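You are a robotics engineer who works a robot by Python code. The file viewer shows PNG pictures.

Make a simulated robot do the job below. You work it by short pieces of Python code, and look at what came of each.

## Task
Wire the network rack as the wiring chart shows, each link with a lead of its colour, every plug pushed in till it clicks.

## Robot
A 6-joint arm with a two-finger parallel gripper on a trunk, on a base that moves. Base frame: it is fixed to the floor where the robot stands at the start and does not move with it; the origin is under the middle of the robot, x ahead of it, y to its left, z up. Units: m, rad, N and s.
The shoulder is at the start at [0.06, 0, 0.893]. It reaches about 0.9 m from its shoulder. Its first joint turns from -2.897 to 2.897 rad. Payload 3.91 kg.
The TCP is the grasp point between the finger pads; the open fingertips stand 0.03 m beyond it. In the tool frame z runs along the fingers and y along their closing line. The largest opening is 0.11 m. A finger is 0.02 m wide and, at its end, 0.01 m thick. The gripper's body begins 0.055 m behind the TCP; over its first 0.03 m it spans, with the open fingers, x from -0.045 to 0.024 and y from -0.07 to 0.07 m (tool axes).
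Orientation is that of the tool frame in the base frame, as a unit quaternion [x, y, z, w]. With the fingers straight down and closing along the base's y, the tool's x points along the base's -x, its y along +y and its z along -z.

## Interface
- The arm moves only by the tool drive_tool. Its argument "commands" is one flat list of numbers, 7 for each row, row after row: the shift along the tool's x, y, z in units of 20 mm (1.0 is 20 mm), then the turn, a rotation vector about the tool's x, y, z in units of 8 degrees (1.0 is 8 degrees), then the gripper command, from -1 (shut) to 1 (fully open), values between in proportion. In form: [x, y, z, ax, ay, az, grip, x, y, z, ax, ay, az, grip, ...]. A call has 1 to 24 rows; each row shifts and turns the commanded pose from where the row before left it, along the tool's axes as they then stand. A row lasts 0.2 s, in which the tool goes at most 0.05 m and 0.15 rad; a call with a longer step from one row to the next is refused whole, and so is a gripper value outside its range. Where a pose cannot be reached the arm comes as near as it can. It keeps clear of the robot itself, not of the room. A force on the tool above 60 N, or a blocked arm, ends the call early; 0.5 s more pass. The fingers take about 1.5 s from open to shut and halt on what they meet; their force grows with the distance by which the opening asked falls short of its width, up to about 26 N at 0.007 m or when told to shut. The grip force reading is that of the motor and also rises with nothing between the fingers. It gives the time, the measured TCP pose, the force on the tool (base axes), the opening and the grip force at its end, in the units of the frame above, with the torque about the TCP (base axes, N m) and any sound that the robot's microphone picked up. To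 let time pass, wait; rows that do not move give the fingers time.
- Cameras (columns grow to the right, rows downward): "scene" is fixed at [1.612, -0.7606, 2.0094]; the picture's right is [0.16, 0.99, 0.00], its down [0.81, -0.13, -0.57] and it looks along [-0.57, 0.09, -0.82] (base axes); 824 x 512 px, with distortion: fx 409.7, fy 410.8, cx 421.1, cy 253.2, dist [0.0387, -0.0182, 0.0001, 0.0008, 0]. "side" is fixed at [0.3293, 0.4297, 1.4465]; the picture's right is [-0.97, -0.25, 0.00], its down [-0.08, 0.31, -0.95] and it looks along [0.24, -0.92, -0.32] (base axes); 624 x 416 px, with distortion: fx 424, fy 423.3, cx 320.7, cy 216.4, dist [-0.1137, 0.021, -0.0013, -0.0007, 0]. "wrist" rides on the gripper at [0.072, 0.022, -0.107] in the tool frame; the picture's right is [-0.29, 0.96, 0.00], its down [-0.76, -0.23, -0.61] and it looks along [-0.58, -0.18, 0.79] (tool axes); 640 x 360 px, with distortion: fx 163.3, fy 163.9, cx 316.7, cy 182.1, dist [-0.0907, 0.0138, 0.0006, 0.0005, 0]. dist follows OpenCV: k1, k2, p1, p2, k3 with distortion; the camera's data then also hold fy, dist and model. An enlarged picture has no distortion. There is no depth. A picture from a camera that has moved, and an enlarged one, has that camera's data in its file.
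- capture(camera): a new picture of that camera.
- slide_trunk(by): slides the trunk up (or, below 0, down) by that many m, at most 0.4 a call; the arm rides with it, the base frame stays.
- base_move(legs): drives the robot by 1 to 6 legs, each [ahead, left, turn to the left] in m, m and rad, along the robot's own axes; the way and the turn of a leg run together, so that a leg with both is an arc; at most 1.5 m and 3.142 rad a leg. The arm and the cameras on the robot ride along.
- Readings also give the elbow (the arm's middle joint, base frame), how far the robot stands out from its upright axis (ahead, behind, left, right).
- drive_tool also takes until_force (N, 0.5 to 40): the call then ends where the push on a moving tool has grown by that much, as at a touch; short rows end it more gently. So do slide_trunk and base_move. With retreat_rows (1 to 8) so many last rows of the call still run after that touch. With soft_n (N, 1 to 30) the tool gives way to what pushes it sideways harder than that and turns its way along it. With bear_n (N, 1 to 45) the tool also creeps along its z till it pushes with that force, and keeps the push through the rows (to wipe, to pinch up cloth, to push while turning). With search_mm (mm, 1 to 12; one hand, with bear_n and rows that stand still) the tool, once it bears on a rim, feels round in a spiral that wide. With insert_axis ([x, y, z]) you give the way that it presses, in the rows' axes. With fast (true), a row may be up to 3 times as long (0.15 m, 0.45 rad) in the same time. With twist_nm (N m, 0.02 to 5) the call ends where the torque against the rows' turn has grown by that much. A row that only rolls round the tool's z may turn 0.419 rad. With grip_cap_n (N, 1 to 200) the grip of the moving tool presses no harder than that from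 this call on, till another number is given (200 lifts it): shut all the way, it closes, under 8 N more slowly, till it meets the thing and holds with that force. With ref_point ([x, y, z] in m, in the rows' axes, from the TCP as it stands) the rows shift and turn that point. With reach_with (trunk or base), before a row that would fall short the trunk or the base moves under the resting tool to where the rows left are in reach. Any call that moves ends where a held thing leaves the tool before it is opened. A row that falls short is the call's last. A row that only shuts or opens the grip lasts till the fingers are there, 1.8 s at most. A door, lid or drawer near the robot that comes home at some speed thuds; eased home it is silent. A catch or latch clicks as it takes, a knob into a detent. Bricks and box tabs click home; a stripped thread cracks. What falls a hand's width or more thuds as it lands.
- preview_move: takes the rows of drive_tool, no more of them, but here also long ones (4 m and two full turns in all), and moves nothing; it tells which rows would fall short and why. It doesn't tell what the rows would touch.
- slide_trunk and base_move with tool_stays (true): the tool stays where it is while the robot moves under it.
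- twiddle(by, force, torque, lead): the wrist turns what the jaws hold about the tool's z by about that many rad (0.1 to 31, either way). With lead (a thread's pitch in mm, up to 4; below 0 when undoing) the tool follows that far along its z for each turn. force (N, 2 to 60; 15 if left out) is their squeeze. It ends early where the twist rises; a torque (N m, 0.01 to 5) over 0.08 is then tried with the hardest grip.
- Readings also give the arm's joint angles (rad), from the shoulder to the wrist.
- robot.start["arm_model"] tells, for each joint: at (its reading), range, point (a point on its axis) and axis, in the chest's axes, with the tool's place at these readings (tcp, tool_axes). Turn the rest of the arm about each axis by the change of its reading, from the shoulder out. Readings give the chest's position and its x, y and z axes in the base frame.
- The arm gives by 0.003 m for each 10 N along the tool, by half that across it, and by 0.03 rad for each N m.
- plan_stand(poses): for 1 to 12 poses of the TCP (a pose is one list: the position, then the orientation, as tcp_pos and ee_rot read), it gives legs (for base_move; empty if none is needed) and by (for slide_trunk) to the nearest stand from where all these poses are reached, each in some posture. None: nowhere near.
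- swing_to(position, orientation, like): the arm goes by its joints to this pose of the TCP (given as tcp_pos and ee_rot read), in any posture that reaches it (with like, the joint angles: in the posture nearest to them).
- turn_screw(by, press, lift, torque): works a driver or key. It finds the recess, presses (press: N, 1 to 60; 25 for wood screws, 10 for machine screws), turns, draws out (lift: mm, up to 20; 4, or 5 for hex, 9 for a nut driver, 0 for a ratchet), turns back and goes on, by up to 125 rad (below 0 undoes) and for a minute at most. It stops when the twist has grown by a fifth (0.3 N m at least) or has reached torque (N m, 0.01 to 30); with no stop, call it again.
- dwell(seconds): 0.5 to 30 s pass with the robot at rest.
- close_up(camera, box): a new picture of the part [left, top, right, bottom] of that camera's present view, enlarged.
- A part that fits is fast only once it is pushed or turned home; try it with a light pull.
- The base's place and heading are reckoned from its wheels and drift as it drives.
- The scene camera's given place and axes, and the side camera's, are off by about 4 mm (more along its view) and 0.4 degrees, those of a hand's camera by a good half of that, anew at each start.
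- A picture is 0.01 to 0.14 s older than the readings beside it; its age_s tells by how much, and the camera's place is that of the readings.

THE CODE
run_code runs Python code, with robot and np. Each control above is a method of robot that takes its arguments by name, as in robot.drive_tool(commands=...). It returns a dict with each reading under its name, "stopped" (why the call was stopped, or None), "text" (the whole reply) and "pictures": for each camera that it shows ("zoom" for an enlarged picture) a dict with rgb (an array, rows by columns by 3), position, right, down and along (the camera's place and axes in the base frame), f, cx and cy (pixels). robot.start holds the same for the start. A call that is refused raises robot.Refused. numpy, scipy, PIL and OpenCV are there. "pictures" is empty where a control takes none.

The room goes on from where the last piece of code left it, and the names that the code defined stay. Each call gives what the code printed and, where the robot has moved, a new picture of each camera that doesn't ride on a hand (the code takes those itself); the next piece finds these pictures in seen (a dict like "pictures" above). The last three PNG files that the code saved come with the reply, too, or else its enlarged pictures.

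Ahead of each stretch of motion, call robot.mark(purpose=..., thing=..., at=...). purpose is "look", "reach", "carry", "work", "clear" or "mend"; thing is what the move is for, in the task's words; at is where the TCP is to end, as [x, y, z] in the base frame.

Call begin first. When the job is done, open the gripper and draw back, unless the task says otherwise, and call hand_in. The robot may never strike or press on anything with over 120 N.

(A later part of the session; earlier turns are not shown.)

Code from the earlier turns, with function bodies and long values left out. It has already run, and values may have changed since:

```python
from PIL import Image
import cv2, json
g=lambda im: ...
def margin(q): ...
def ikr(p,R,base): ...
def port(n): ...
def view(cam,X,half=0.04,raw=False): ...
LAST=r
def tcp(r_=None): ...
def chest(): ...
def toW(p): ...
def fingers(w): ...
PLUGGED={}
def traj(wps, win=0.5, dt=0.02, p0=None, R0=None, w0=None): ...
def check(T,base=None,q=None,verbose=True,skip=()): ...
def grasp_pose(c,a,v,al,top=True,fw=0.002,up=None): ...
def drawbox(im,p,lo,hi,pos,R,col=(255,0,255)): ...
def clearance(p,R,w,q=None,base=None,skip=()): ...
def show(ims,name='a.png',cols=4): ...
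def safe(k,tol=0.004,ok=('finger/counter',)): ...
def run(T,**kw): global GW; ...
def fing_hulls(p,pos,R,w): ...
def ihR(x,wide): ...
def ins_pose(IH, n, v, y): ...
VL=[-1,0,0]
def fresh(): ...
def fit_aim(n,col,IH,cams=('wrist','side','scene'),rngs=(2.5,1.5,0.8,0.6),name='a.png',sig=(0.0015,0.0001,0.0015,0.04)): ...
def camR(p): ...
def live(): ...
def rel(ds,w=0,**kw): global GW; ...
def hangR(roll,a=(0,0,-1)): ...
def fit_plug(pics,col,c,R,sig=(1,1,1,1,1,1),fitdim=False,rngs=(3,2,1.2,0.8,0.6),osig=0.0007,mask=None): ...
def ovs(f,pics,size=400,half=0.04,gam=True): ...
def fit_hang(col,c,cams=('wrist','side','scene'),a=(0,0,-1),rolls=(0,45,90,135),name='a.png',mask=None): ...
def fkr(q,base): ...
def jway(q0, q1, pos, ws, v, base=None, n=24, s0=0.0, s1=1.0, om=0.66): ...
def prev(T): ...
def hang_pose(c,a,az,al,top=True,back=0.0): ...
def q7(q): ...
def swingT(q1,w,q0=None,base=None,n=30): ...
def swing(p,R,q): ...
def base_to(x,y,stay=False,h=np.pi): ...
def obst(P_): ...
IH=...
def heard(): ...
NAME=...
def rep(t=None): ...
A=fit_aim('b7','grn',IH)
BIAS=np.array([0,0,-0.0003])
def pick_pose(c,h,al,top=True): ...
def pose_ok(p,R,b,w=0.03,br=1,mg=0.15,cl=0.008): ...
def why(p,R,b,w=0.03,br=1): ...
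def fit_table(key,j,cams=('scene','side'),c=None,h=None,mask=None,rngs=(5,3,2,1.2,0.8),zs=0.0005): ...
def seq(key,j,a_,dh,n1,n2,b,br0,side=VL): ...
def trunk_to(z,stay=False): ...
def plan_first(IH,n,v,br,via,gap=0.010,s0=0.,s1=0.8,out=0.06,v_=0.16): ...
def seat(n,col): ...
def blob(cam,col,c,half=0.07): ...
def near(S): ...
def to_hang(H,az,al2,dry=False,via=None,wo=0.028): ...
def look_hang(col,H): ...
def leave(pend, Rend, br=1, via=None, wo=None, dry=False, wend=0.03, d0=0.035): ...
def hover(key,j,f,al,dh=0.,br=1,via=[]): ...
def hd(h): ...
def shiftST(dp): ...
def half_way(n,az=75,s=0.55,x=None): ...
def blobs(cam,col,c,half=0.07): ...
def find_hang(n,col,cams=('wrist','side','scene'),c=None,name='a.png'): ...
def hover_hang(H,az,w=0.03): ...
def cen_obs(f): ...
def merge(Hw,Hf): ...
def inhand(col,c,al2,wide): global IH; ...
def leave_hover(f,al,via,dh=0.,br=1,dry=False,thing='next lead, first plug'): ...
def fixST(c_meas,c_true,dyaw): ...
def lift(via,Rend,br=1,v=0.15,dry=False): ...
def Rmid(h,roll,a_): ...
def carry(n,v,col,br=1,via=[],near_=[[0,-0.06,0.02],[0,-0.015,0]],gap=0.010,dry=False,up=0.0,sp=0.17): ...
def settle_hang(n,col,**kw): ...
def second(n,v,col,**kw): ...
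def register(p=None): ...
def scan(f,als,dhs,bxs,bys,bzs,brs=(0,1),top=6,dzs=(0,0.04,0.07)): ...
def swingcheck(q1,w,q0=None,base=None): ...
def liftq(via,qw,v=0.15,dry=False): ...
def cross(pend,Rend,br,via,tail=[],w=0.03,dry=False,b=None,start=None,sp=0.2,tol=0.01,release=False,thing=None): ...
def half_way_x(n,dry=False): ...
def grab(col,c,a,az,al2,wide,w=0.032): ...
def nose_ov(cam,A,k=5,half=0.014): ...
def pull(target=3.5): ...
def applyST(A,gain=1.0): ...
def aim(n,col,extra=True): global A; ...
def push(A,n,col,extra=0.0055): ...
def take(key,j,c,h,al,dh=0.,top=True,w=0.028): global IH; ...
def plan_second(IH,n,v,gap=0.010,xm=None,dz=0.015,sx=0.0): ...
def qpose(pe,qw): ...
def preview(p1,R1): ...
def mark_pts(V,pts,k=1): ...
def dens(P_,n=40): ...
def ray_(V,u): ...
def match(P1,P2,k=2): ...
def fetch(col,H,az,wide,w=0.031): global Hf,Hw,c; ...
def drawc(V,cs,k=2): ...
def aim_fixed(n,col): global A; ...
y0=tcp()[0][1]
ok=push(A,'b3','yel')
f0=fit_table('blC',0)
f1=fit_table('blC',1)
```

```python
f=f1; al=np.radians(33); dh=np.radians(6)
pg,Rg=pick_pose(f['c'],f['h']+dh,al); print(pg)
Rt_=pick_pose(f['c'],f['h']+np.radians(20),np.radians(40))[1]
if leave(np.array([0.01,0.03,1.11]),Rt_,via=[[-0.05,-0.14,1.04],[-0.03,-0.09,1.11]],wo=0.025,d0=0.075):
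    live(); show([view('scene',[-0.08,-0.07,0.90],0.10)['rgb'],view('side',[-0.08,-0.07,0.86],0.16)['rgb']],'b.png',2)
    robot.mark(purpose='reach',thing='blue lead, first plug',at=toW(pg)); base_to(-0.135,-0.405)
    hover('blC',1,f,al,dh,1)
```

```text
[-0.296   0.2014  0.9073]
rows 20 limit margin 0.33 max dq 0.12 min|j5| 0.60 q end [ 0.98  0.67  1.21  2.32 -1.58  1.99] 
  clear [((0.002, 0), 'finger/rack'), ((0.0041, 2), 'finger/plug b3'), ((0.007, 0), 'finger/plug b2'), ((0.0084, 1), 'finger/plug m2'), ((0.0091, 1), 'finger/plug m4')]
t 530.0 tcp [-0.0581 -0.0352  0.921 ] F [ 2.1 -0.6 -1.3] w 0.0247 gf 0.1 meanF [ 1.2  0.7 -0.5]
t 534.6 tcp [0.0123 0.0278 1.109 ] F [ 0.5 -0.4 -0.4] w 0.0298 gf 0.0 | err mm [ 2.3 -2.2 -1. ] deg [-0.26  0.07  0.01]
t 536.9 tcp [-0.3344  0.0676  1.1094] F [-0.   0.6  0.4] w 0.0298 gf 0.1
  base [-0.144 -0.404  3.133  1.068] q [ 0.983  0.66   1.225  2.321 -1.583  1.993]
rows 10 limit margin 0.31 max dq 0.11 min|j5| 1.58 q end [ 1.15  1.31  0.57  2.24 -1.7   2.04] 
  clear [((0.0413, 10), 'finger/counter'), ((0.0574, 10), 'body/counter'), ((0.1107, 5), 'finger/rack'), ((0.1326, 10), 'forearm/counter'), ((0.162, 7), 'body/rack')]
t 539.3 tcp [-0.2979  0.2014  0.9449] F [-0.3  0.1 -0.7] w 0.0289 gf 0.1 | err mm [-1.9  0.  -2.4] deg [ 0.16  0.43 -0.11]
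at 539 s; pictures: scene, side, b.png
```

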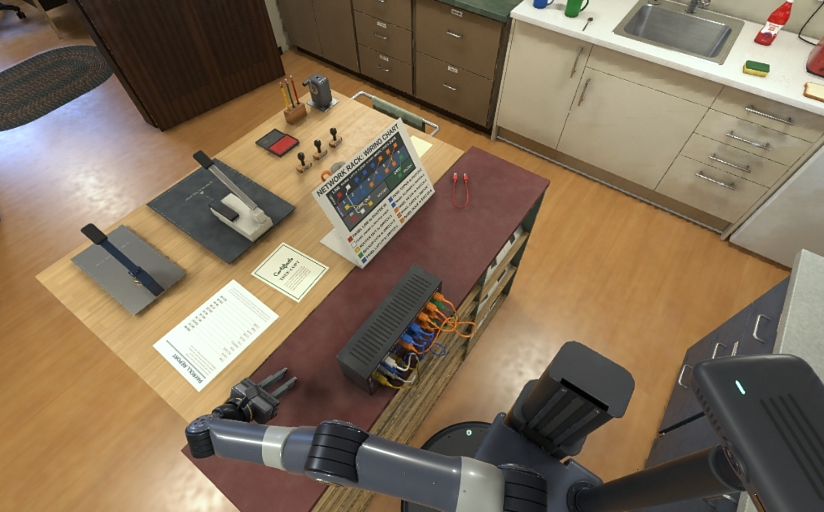

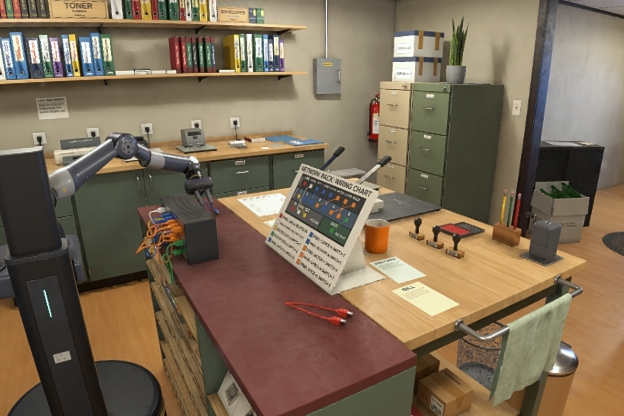

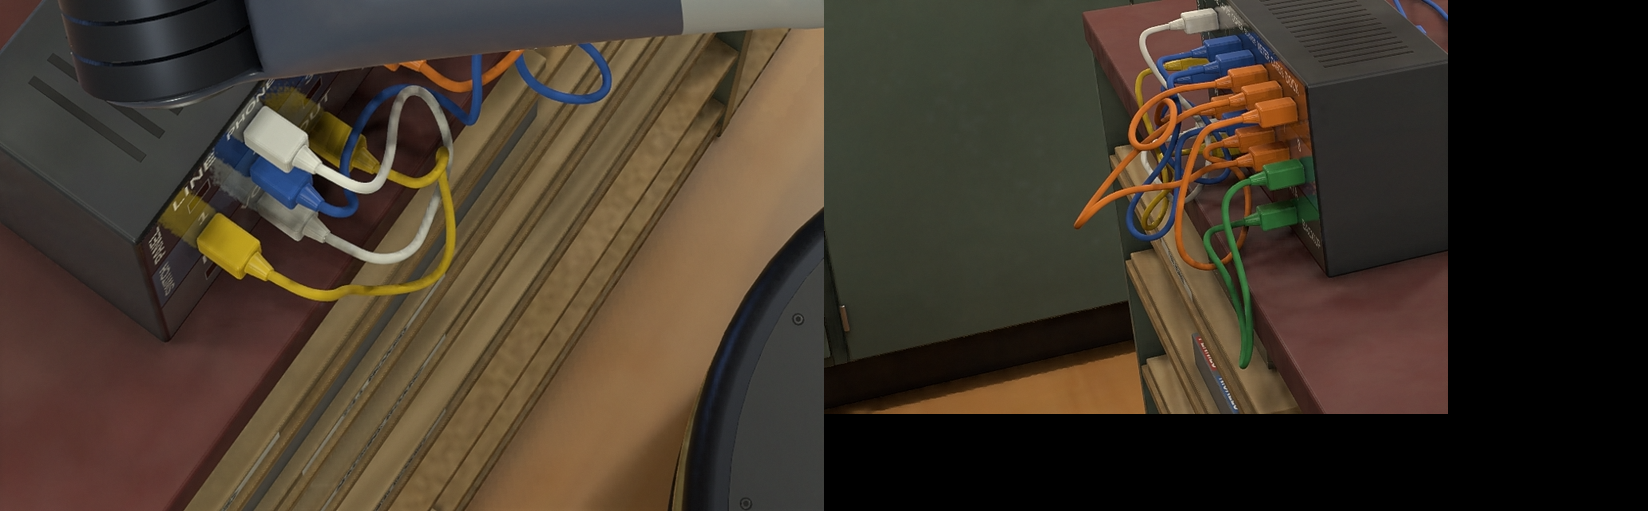

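```python
_=take('blC',1,f['c'],f['h'],al,dh)
V1=view('scene',[-0.06,-0.05,0.94],0.06); V2=view('side',[-0.06,-0.05,0.94],0.06)
pts=[port('m3')+[0,-d_,0] for d_ in (0,0.02,0.04,0.06,0.08)]
Image.fromarray(mark_pts(V1,pts,2)).save('b.png'); Image.fromarray(mark_pts(V2,pts,2)).save('c.png')
```

```text
blC 1 ('wrist',) [-0.2816  0.2032  0.8892] heading -5.1 rms 0.08 [58]
drift mm [-8.8  1.  -0.2] deg -1.1
rows 7 limit margin 0.30 max dq 0.03 min|j5| 1.69 q end [ 1.14  1.4   0.51  2.25 -1.7   2.08] 
  clear [((0.0021, 7), 'finger/counter'), ((0.0182, 7), 'body/counter'), ((0.0934, 7), 'forearm/counter'), ((0.117, 0), 'finger/rack'), ((0.1255, 7), 'cam/counter')]
t 541.4 tcp [-0.2948  0.1995  0.91  ] F [-0.6 -0.1 -0. ] w 0.0289 gf 0.0 | err mm [ 1.2 -1.9  1.9] deg [-0.06 -0.33 -0.12]
t 542.2 tcp [-0.2948  0.2019  0.9113] F [-0.3 -0.5  0.8] w 0.0128 gf 26.2 meanF [ 0.3 -0.1  0. ]
prior [-5.6  0.  30. ]
in hand mm [-5.65  0.02 28.93] deg 32.4 cam offsets [ 0.  -0.  -0.  -0.   1.7  1.1 -0.3  0.4  0.2] [22, 15, 56]
at 542 s; pictures: scene, side, a.png, b.png, c.png
```

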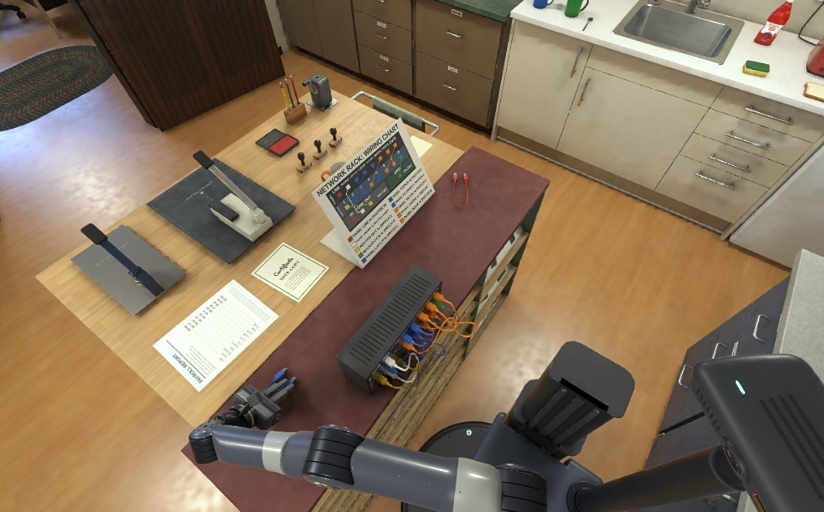

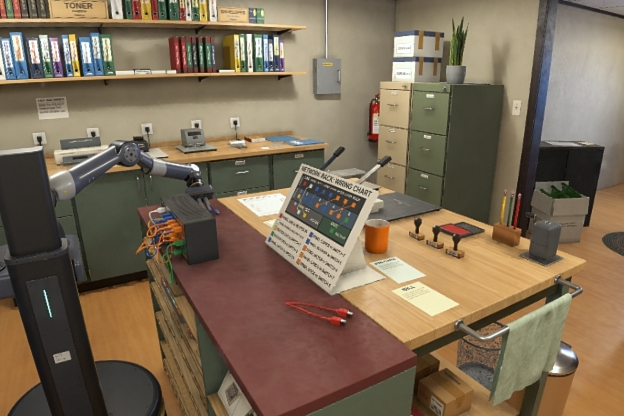

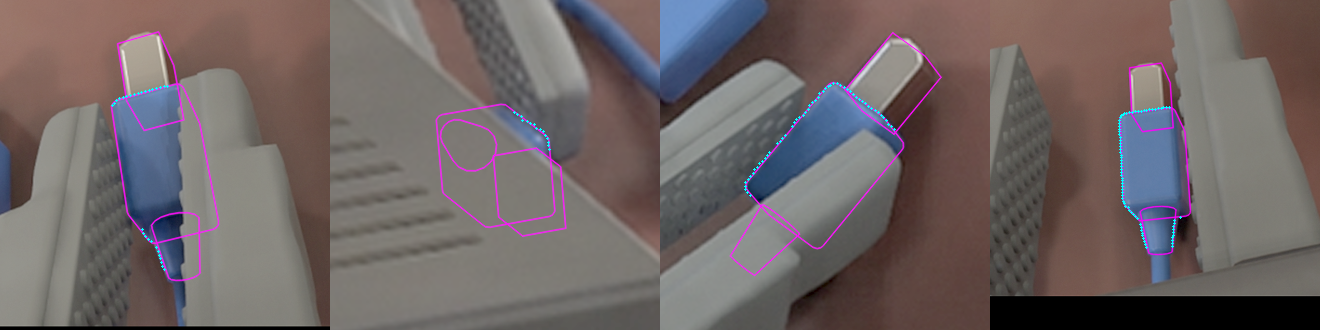

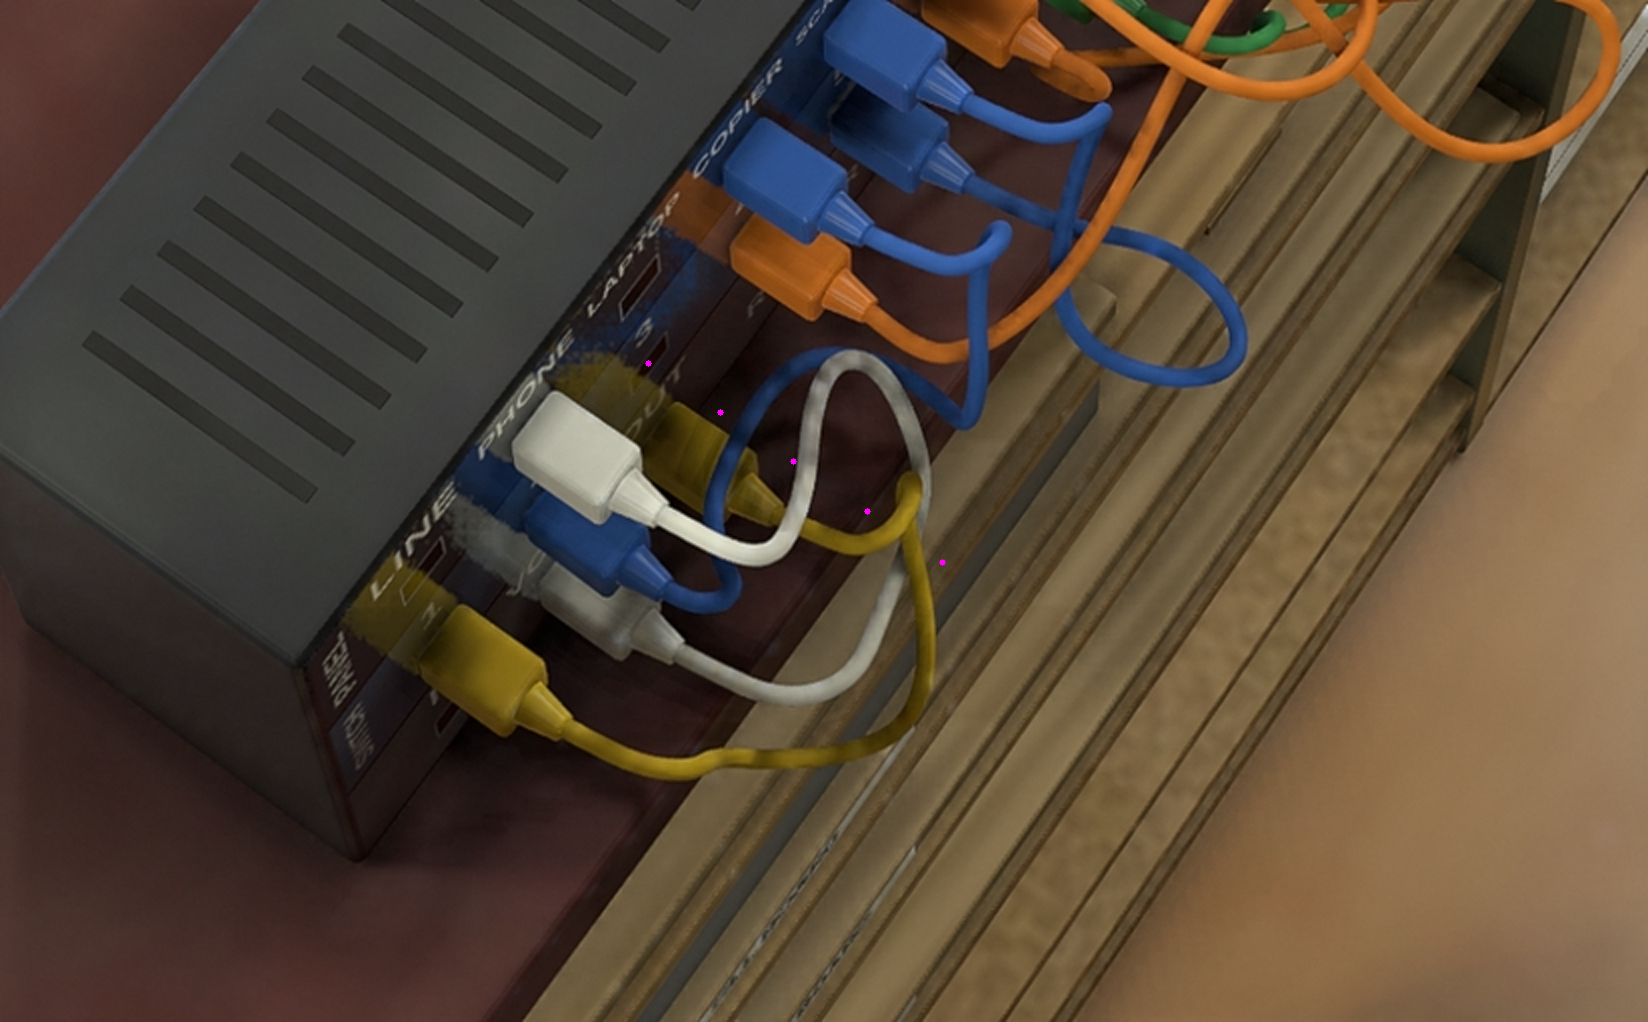

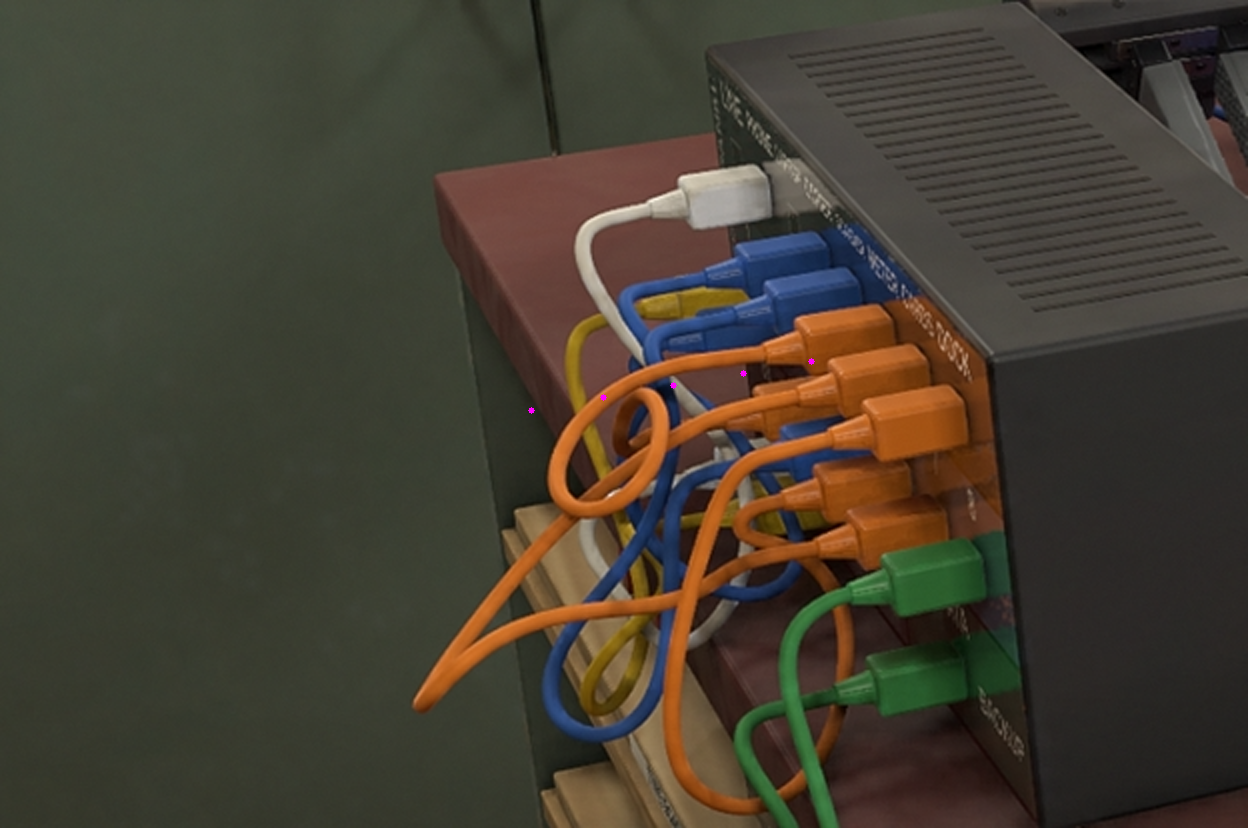

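```python
for n_ in ('m3','t3'):
    p,R=ins_pose(IH,n_,VL,-0.0126); bb=(0.22,-0.44,np.pi,1.07); S=ikr(p,R,bb); d=clearance(p,R,0.013,S[1],bb)
    print(n_,np.round(p,4),np.round(S[1],2),round(margin(S[1]),2),sorted([(round(v,4),k_) for k_,v in d.items()])[:6])
Fp=fingers(0.013); print(Fp.min(0),Fp.max(0))
p,R=ins_pose(IH,'m3',VL,-0.0126)
for z_ in (0.03,0.02,0.01,0,-0.01,-0.02): print(z_,np.round((p+R@[0.01,0,z_]-port('m2'))*1000,1))
match([(660,515),(720,545),(760,553),(790,520),(808,450),(822,385),(853,358),(900,400),(922,470)],[(650,210),(595,225),(583,260),(610,315),(660,375),(715,420),(745,470),(748,540),(725,610),(690,642)])
```

```text
m3 [-0.0772 -0.034   0.9475] [ 0.59  1.09  1.64  1.55 -1.56  1.15] 0.45 [(0.0033, 'finger/plug m2'), (0.0033, 'finger/rack'), (0.0156, 'finger/plug t2'), (0.0168, 'finger/plug b2'), (0.0184, 'body/counter'), (0.0212, 'finger/plug b3')]
t3 [-0.0772 -0.034   0.9916] [ 0.59  0.97  1.67  1.55 -1.56  1.07] 0.45 [(0.0033, 'finger/plug t2'), (0.0033, 'finger/rack'), (0.0169, 'finger/plug m2'), (0.0257, 'finger/plug t4'), (0.0334, 'finger/plug m4'), (0.0337, 'body/plug m1')]
[-0.011  -0.0215 -0.055 ] [0.011  0.0215 0.03  ]
0.03 [25.3 -3.3 -0. ]
0.02 [ 19.9 -11.8  -0. ]
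0.01 [ 14.6 -20.2  -0. ]
0 [  9.2 -28.7  -0. ]
-0.01 [  3.9 -37.1  -0. ]
-0.02 [ -1.5 -45.6  -0. ]
[660. 515.] [[-0.095, -0.034, 0.991]]
[720. 545.] [[-0.093, -0.048, 0.99], [-0.079, -0.036, 0.939], [-0.066, -0.024, 0.89]]
[760. 553.] [[-0.088, -0.054, 0.984], [-0.081, -0.049, 0.96], [-0.06, -0.03, 0.88]]
[790. 520.] [[-0.079, -0.056, 0.986], [-0.073, -0.051, 0.964], [-0.05, -0.032, 0.883]]
[808. 450.] [[-0.068, -0.053, 0.998], [-0.054, -0.041, 0.95], [-0.039, -0.029, 0.898]]
[822. 385.] [[-0.056, -0.048, 1.002], [-0.037, -0.034, 0.942], [-0.03, -0.028, 0.919]]
[853. 358.] [[-0.048, -0.051, 1.004], [-0.03, -0.037, 0.948], [-0.021, -0.03, 0.919]]
[900. 400.] [[-0.046, -0.062, 0.994], [-0.045, -0.06, 0.988], [-0.015, -0.039, 0.894]]
[922. 470.] [[-0.022, -0.05, 0.88]]
at 542 s; pictures: none, as the robot has not moved
```

```python
robot.mark(purpose='carry',thing='blue lead to SWITCH 3',at=toW(p))
if liftq([[-0.33,0.19,1.08],[-0.38,0.13,1.25],[-0.46,-0.07,1.26]],[1.7,-1.35,1.05]):
    print('width',LAST['gripper_width'])
    base_to(0.215,-0.44)
    b=chest(); p0,R0=live(); pp,Ri=ins_pose(IH,'t3',VL,-0.0251-0.024); pp=pp+[0,0,0.016]; mid=pp+[-0.015,-0.045,0.06]
    W=jway(near(ikr(p0,R0,b)),ikr(mid,Ri,b)[1],[p0,[mid[0]-0.005,-0.125,1.15],mid],(0,0),0.16,om=0.68,n=16)
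    T=traj(W+[(pp+[0,-0.005,0.012],Ri,0,0.08),(pp,Ri,0,0.05)],win=0.5); k=check(T)
    if safe(k,0.004):
        run(T); aim('t3','bl')
```

```text
rows 24 limit margin 0.28 max dq 0.10 min|j5| 1.35 q end [ 0.41  0.19  1.7   1.7  -1.35  1.05] 
  clear [((0.0041, 0), 'finger/counter'), ((0.0194, 0), 'body/counter'), ((0.0938, 0), 'forearm/counter'), ((0.1265, 0), 'cam/counter'), ((0.1305, 0), 'finger/rack')]
t 548.1 tcp [-0.4585 -0.0706  1.2617] F [ 0.5 -0.5 -1. ] w 0.0128 gf 26.3 | err mm [ 1.5 -0.6  1.7] deg [ 0.27  0.45 -0.06]
width 0.0128
t 550.5 tcp [-0.1107 -0.1073  1.262 ] F [-0.2 -0.1  0.1] w 0.0128 gf 25.6
  base [ 0.22  -0.44  -3.137  1.068] q [ 0.415  0.182  1.703  1.698 -1.346  1.056]
rows 15 limit margin 0.36 max dq 0.11 min|j5| 1.34 q end [ 0.52  0.9   1.75  1.61 -1.59  1.08] 
  clear [((0.0217, 15), 'finger/plug t2'), ((0.0345, 15), 'finger/plug t4'), ((0.0398, 15), 'finger/rack'), ((0.0497, 15), 'finger/plug m2'), ((0.0573, 15), 'finger/plug m4')]
t 554.5 tcp [-0.079  -0.072   1.0067] F [-0.5  0.8  0.1] w 0.0128 gf 26.1 | err mm [-1.8 -1.4 -0.9] deg [-0.02  0.2   0.16]
aim: tip-port mm [ -8.5 -27.7  16.2] nose dir [-0.077  0.997  0.013] wide dir [-0.997 -0.077  0.001] | in hand [-2.3 -0.1 22.1] 36.6 | tool corr [ 2.7 -0.1 -1.4] [0.68 0.05 0.04] [] [13, 62, 18]
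aim: tip-port mm [ -1.4 -28.3  18.1] nose dir [-0.116  0.993  0.011] wide dir [-0.993 -0.116 -0.002] | in hand [-4.9  0.  27.8] 38.8 | tool corr [ 0.8 -5.4  2.7] [ 0.56 -0.03  0.  ] [] [12, 62, 8]
aim: tip-port mm [ -1.5 -28.5  18.2] nose dir [-0.122  0.992  0.009] wide dir [-0.992 -0.122 -0.001] | in hand [-5.   0.  28.1] 39.2 | tool corr [-0.3 -0.4  1.5] [ 0.45 -0.02  0.03] [] [11, 69, 9]
at 563 s; pictures: scene, side, a.png, c.png, b.png
```

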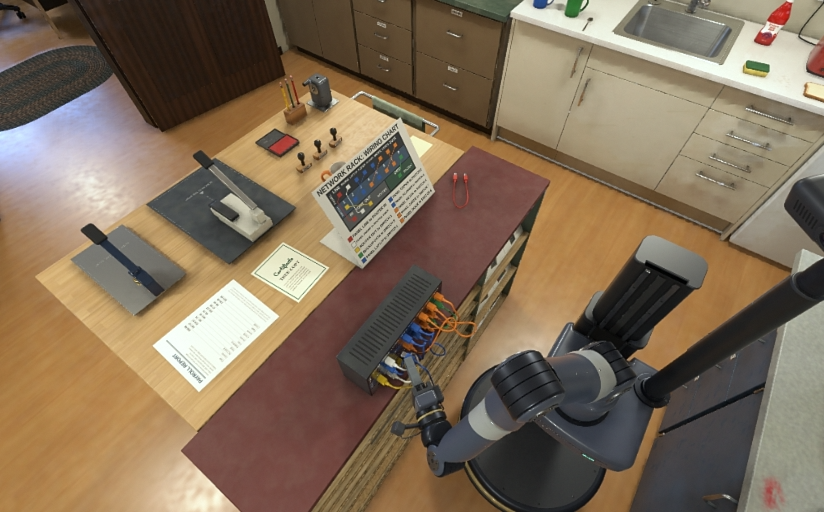

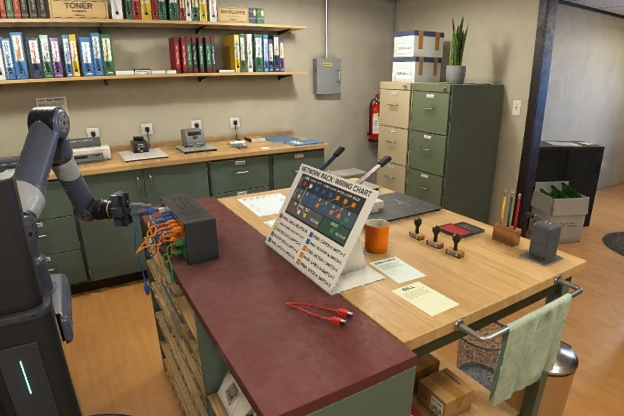

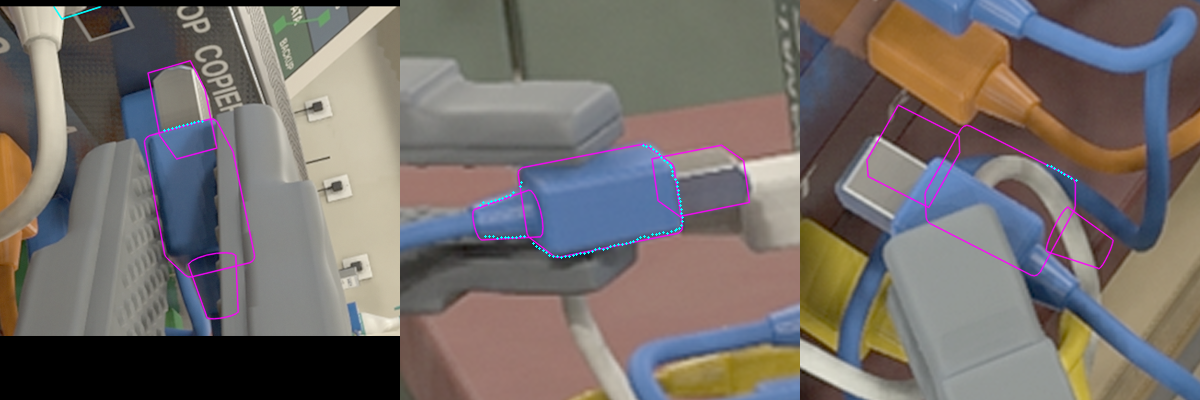

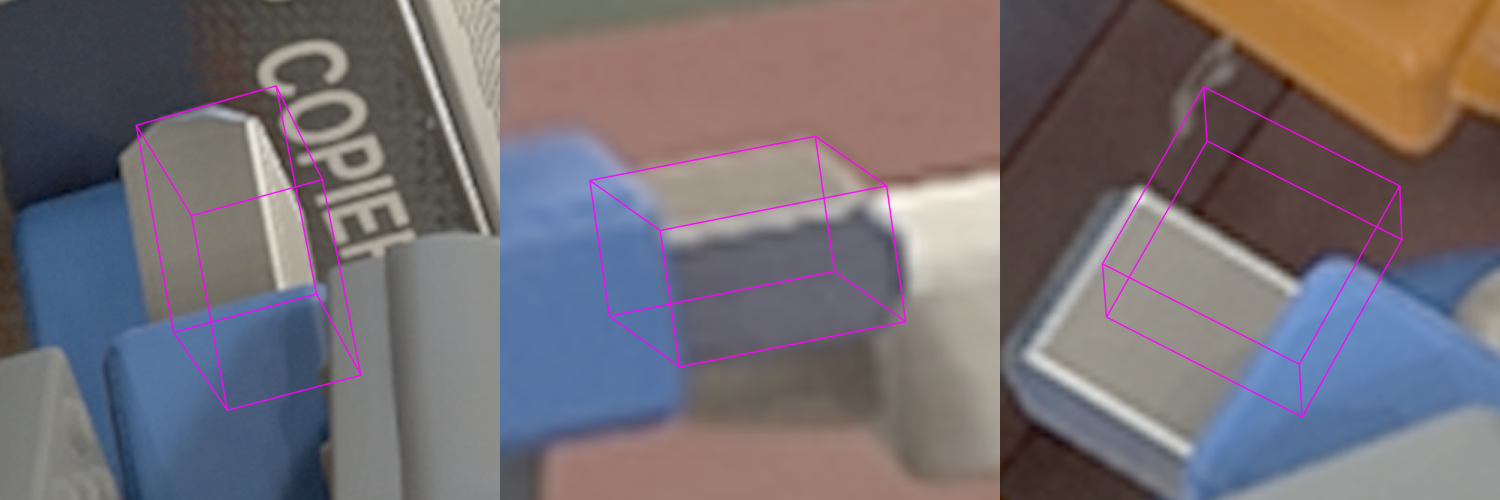

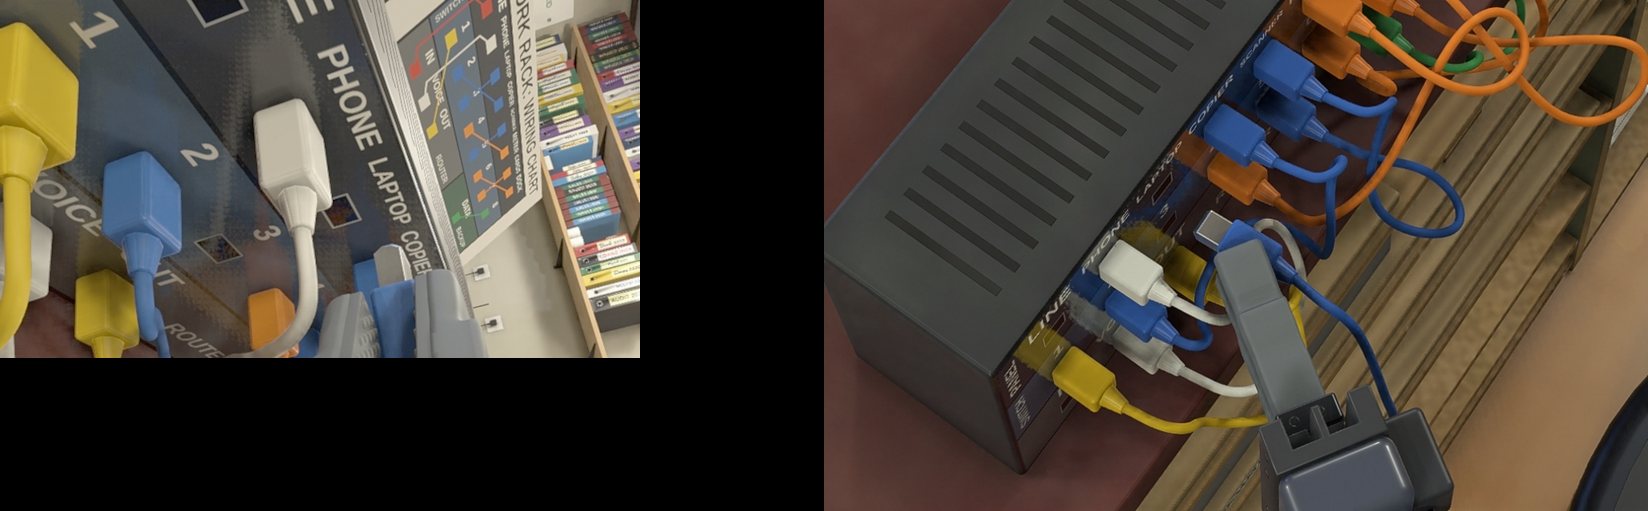

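```python
applyST(dict(dp=np.array([-0.0078,0.0003,-0.0013]),dr=np.zeros(3)))
live(); A=fit_aim('t3','bl',IH,rngs=(2.5,1.5,0.8)); applyST(A)
live(); A=fit_aim('t3','bl',IH,rngs=(2,1.2,0.8)); show([nose_ov(cm,A)['rgb'] for cm in('wrist','side','scene')],'c.png')
im=g(A['pv']['rgb'])
for n_ in ('t3','m3','t1'): drawbox(im,A['pv'],(-0.0069,0,-0.0054),(0.0069,0,0.0054),port(n_),np.eye(3),(0,255,255))
Image.fromarray(cv2.resize(im,None,fx=2,fy=2,interpolation=cv2.INTER_CUBIC)).save('b.png')
```

```text
aim: tip-port mm [ -7.9 -26.8  15.5] nose dir [-0.066  0.998 -0.001] wide dir [-0.998 -0.066 -0.001] | in hand [-5.3  0.  28.8] 36.0 | tool corr [-0.9  0.5 -0.1] [-0.09 -0.06 -0.01] ['m3'] [13, 70, 48]
aim: tip-port mm [ -7.9 -26.8  15.6] nose dir [-0.065  0.998 -0.   ] wide dir [-0.998 -0.065 -0.001] | in hand [-5.4  0.  28.9] 36.0 | tool corr [-0.2 -0.1 -0. ] [-0.05 -0.07 -0.05] ['m3'] [13, 70, 48]
at 565 s; pictures: a.png, c.png, b.png
```

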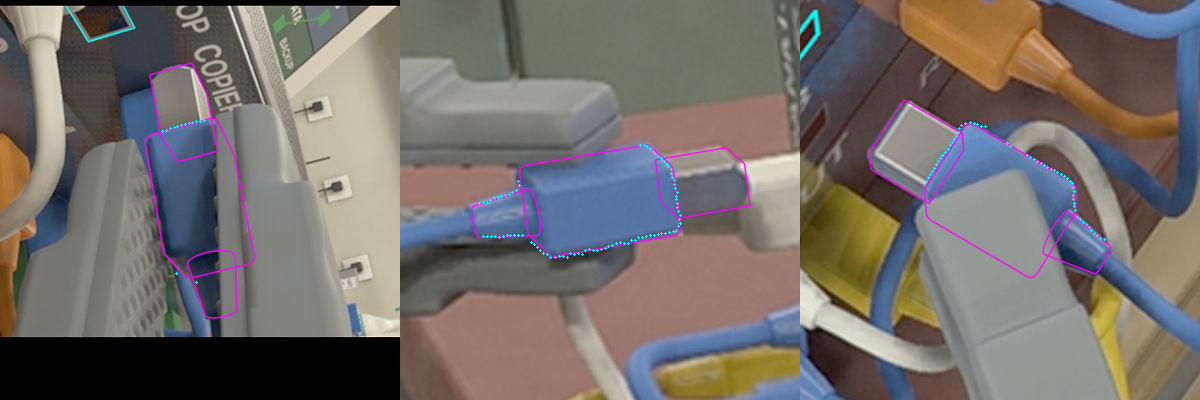

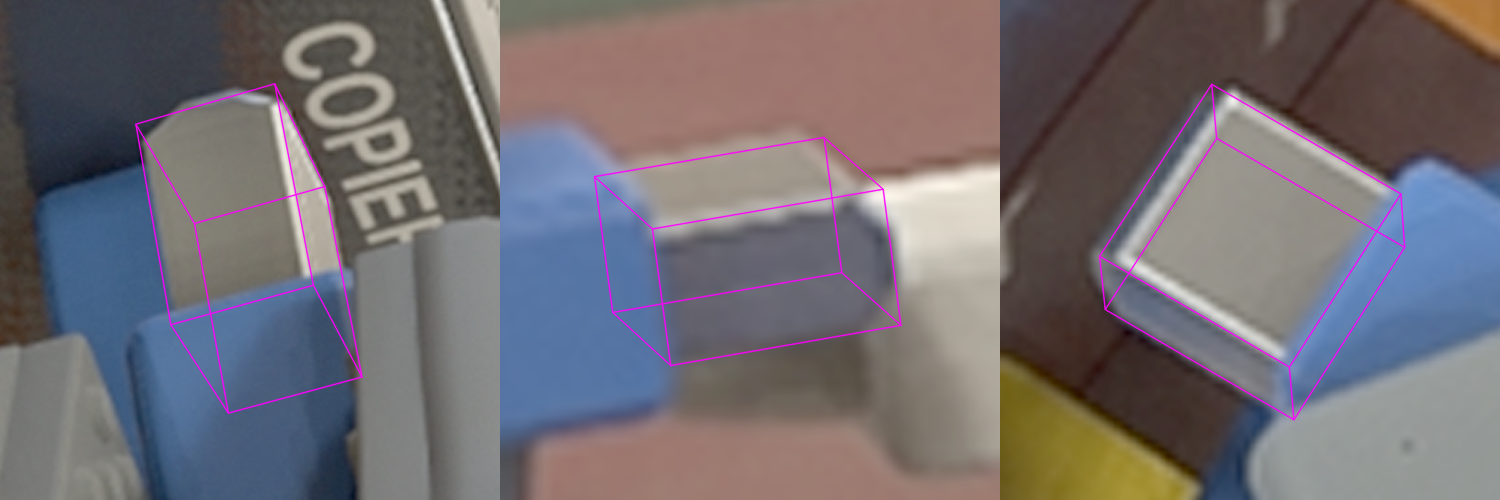

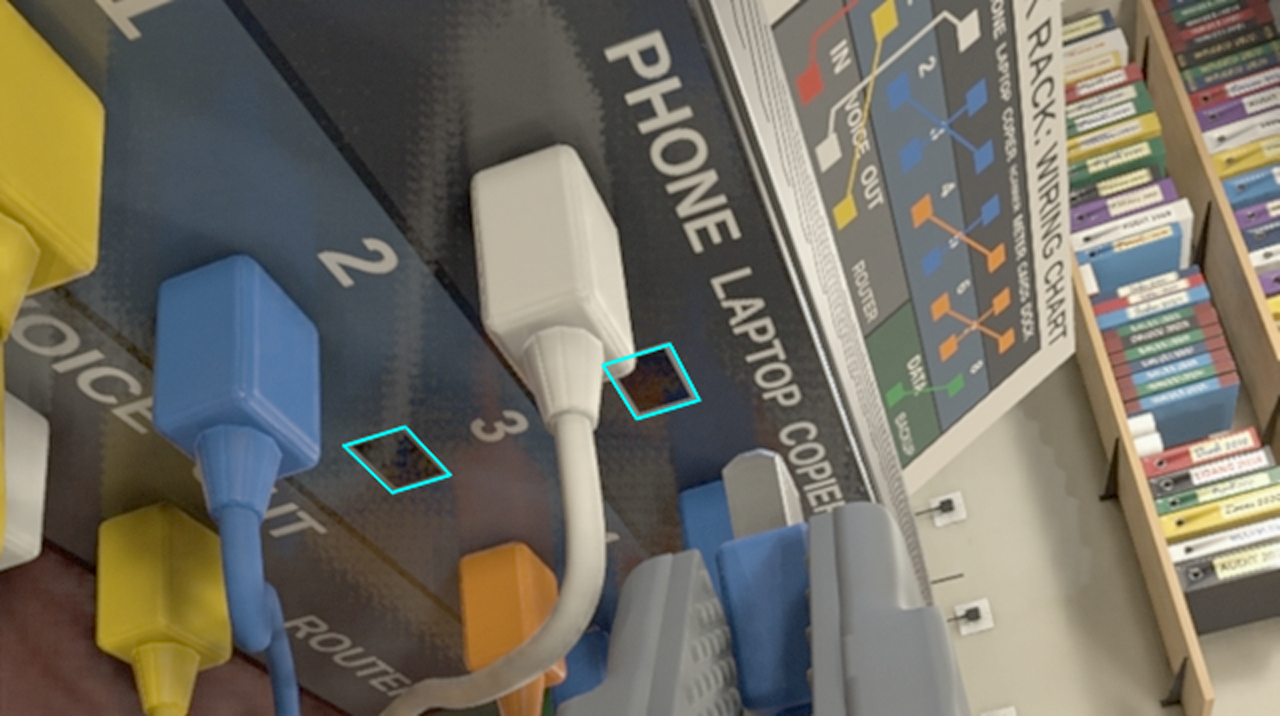

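```python
IH['x']=np.array([-0.0054,0,0.0289,np.radians(35)]); live()
pp,Ri=ins_pose(IH,'m3',VL,-0.0251-0.010); pp=pp+BIAS
T=traj([(pp+[0.001,0,0.052],Ri,0,0.05),(pp+[0.001,0,0.01],Ri,0,0.05),(pp,Ri,0,0.04)],win=0.3); k=check(T)
if safe(k,0.004):
    robot.mark(purpose='carry',thing='plug to '+NAME['m3'],at=toW(pp+[0,0.023,0])); run(T,until_force=10)
    live(); A=fit_aim('m3','bl',IH,rngs=(2,1.2,0.8),sig=(0.0005,0.0001,0.0005,0.02)); A0=A
    show([nose_ov(cm,A)['rgb'] for cm in('wrist','side','scene')],'c.png'); show([g(A['pv']['rgb']),view('scene',port('m3')+[0,-0.04,-0.02],0.06)['rgb']],'b.png',2)
```

```text
rows 10 limit margin 0.41 max dq 0.02 min|j5| 1.59 q end [ 0.57  1.08  1.65  1.61 -1.59  1.16] 
  clear [((0.0135, 10), 'finger/plug m2'), ((0.0144, 5), 'finger/plug t2'), ((0.0254, 10), 'finger/rack'), ((0.0277, 5), 'finger/plug t4'), ((0.0277, 7), 'finger/plug m4')]
t 568.5 tcp [-0.0781 -0.059   0.9473] F [ 0.6  0.1 -0.3] w 0.0127 gf 26.0 | err mm [-0.2 -3.3  0.1] deg [-0.08 -0.04 -0.3 ]
aim: tip-port mm [  0.9 -11.7   1.1] nose dir [-0.012  1.    -0.005] wide dir [-1.    -0.012  0.004] | in hand [-5.4  0.2 28.5] 36.2 | tool corr [ 0.5  0.3 -0.1] [-0.13  0.25 -0.22] ['t3'] [14, 37, 48]
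at 569 s; pictures: scene, side, a.png, c.png, b.png
```

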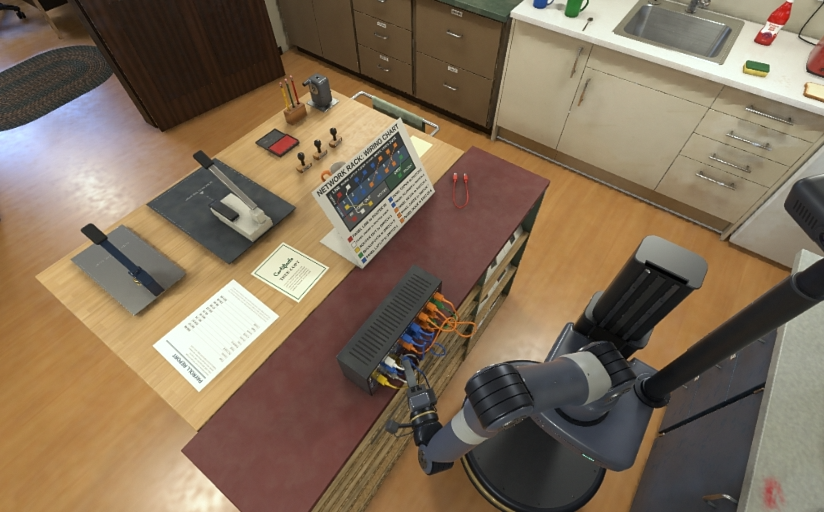

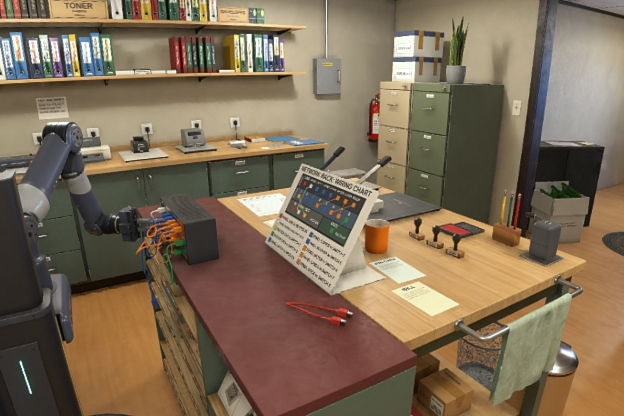

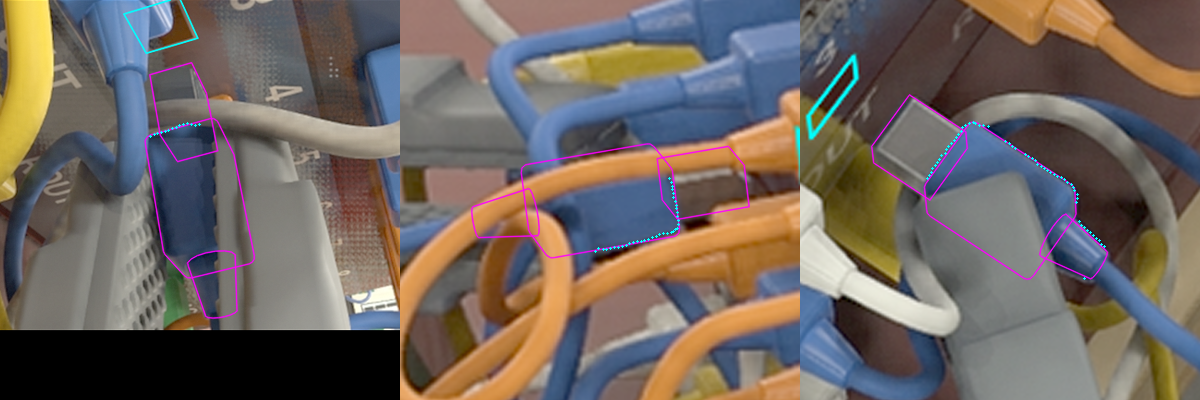

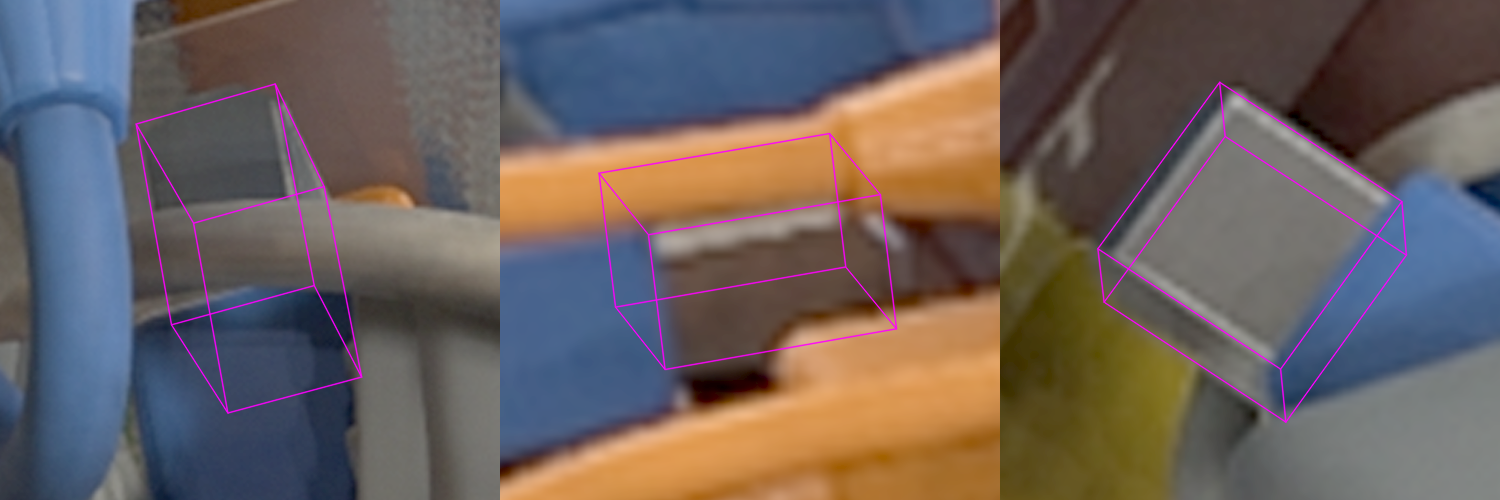

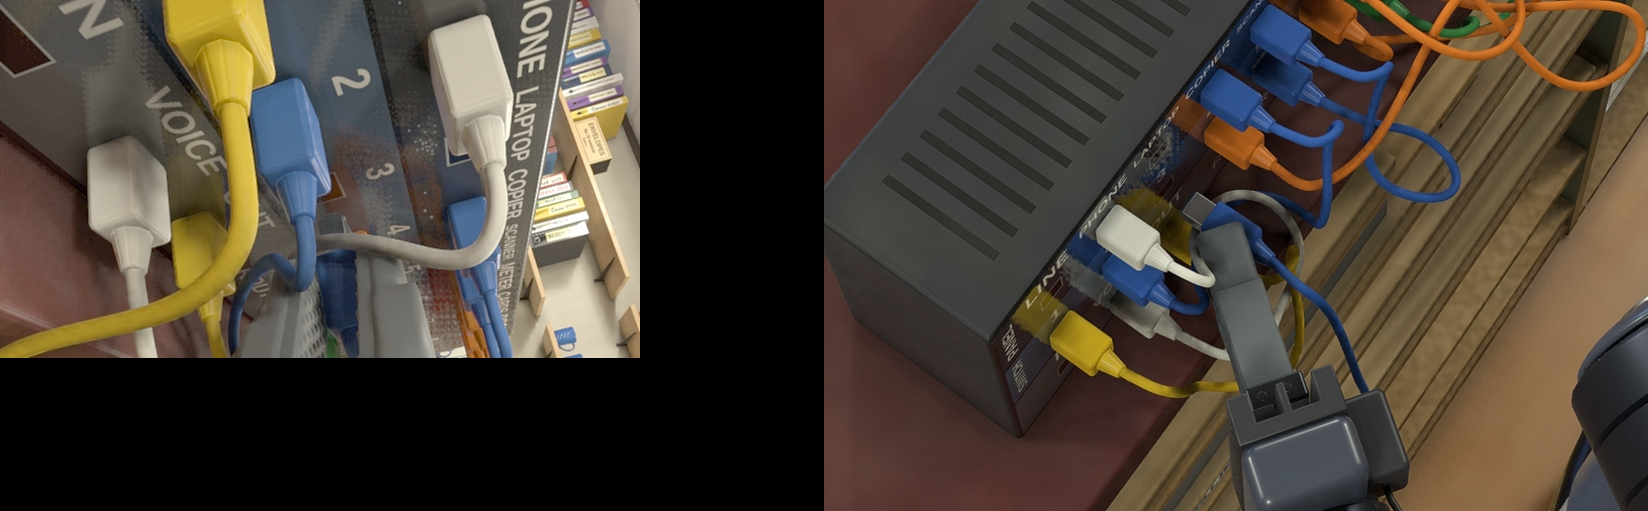

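```python
A['tip']=np.array([0.0007,-0.0117,0.0006]); y0=live()[0][1]
ok=push(A,'m3','bl'); print(ok)
if ok:
    pull(4.5); live(); print('travel mm',(tcp()[0][1]-y0)*1000); PLUGGED['m3']='bl'
IH['x']=A['x']*[1,0,1,1]; aim_fixed('m3','bl'); show([g(view('wrist',port('m3'),0.055)['rgb']),view('scene',port('m3')+[0,-0.04,-0.02],0.06)['rgb']],'b.png',2)
```

```text
t 571.6 tcp [-0.0792 -0.0358  0.9471] F [ -3.2 -21.9  -2.4] w 0.0127 gf 25.6 | err mm [-0.8 -9.6 -0.6] deg [-0.06  0.16 -0.14]
False
tip-port [-1.5 10.  -0. ] [-0.002  1.     0.003]
at 572 s; pictures: scene, side, c.png, b.png
```

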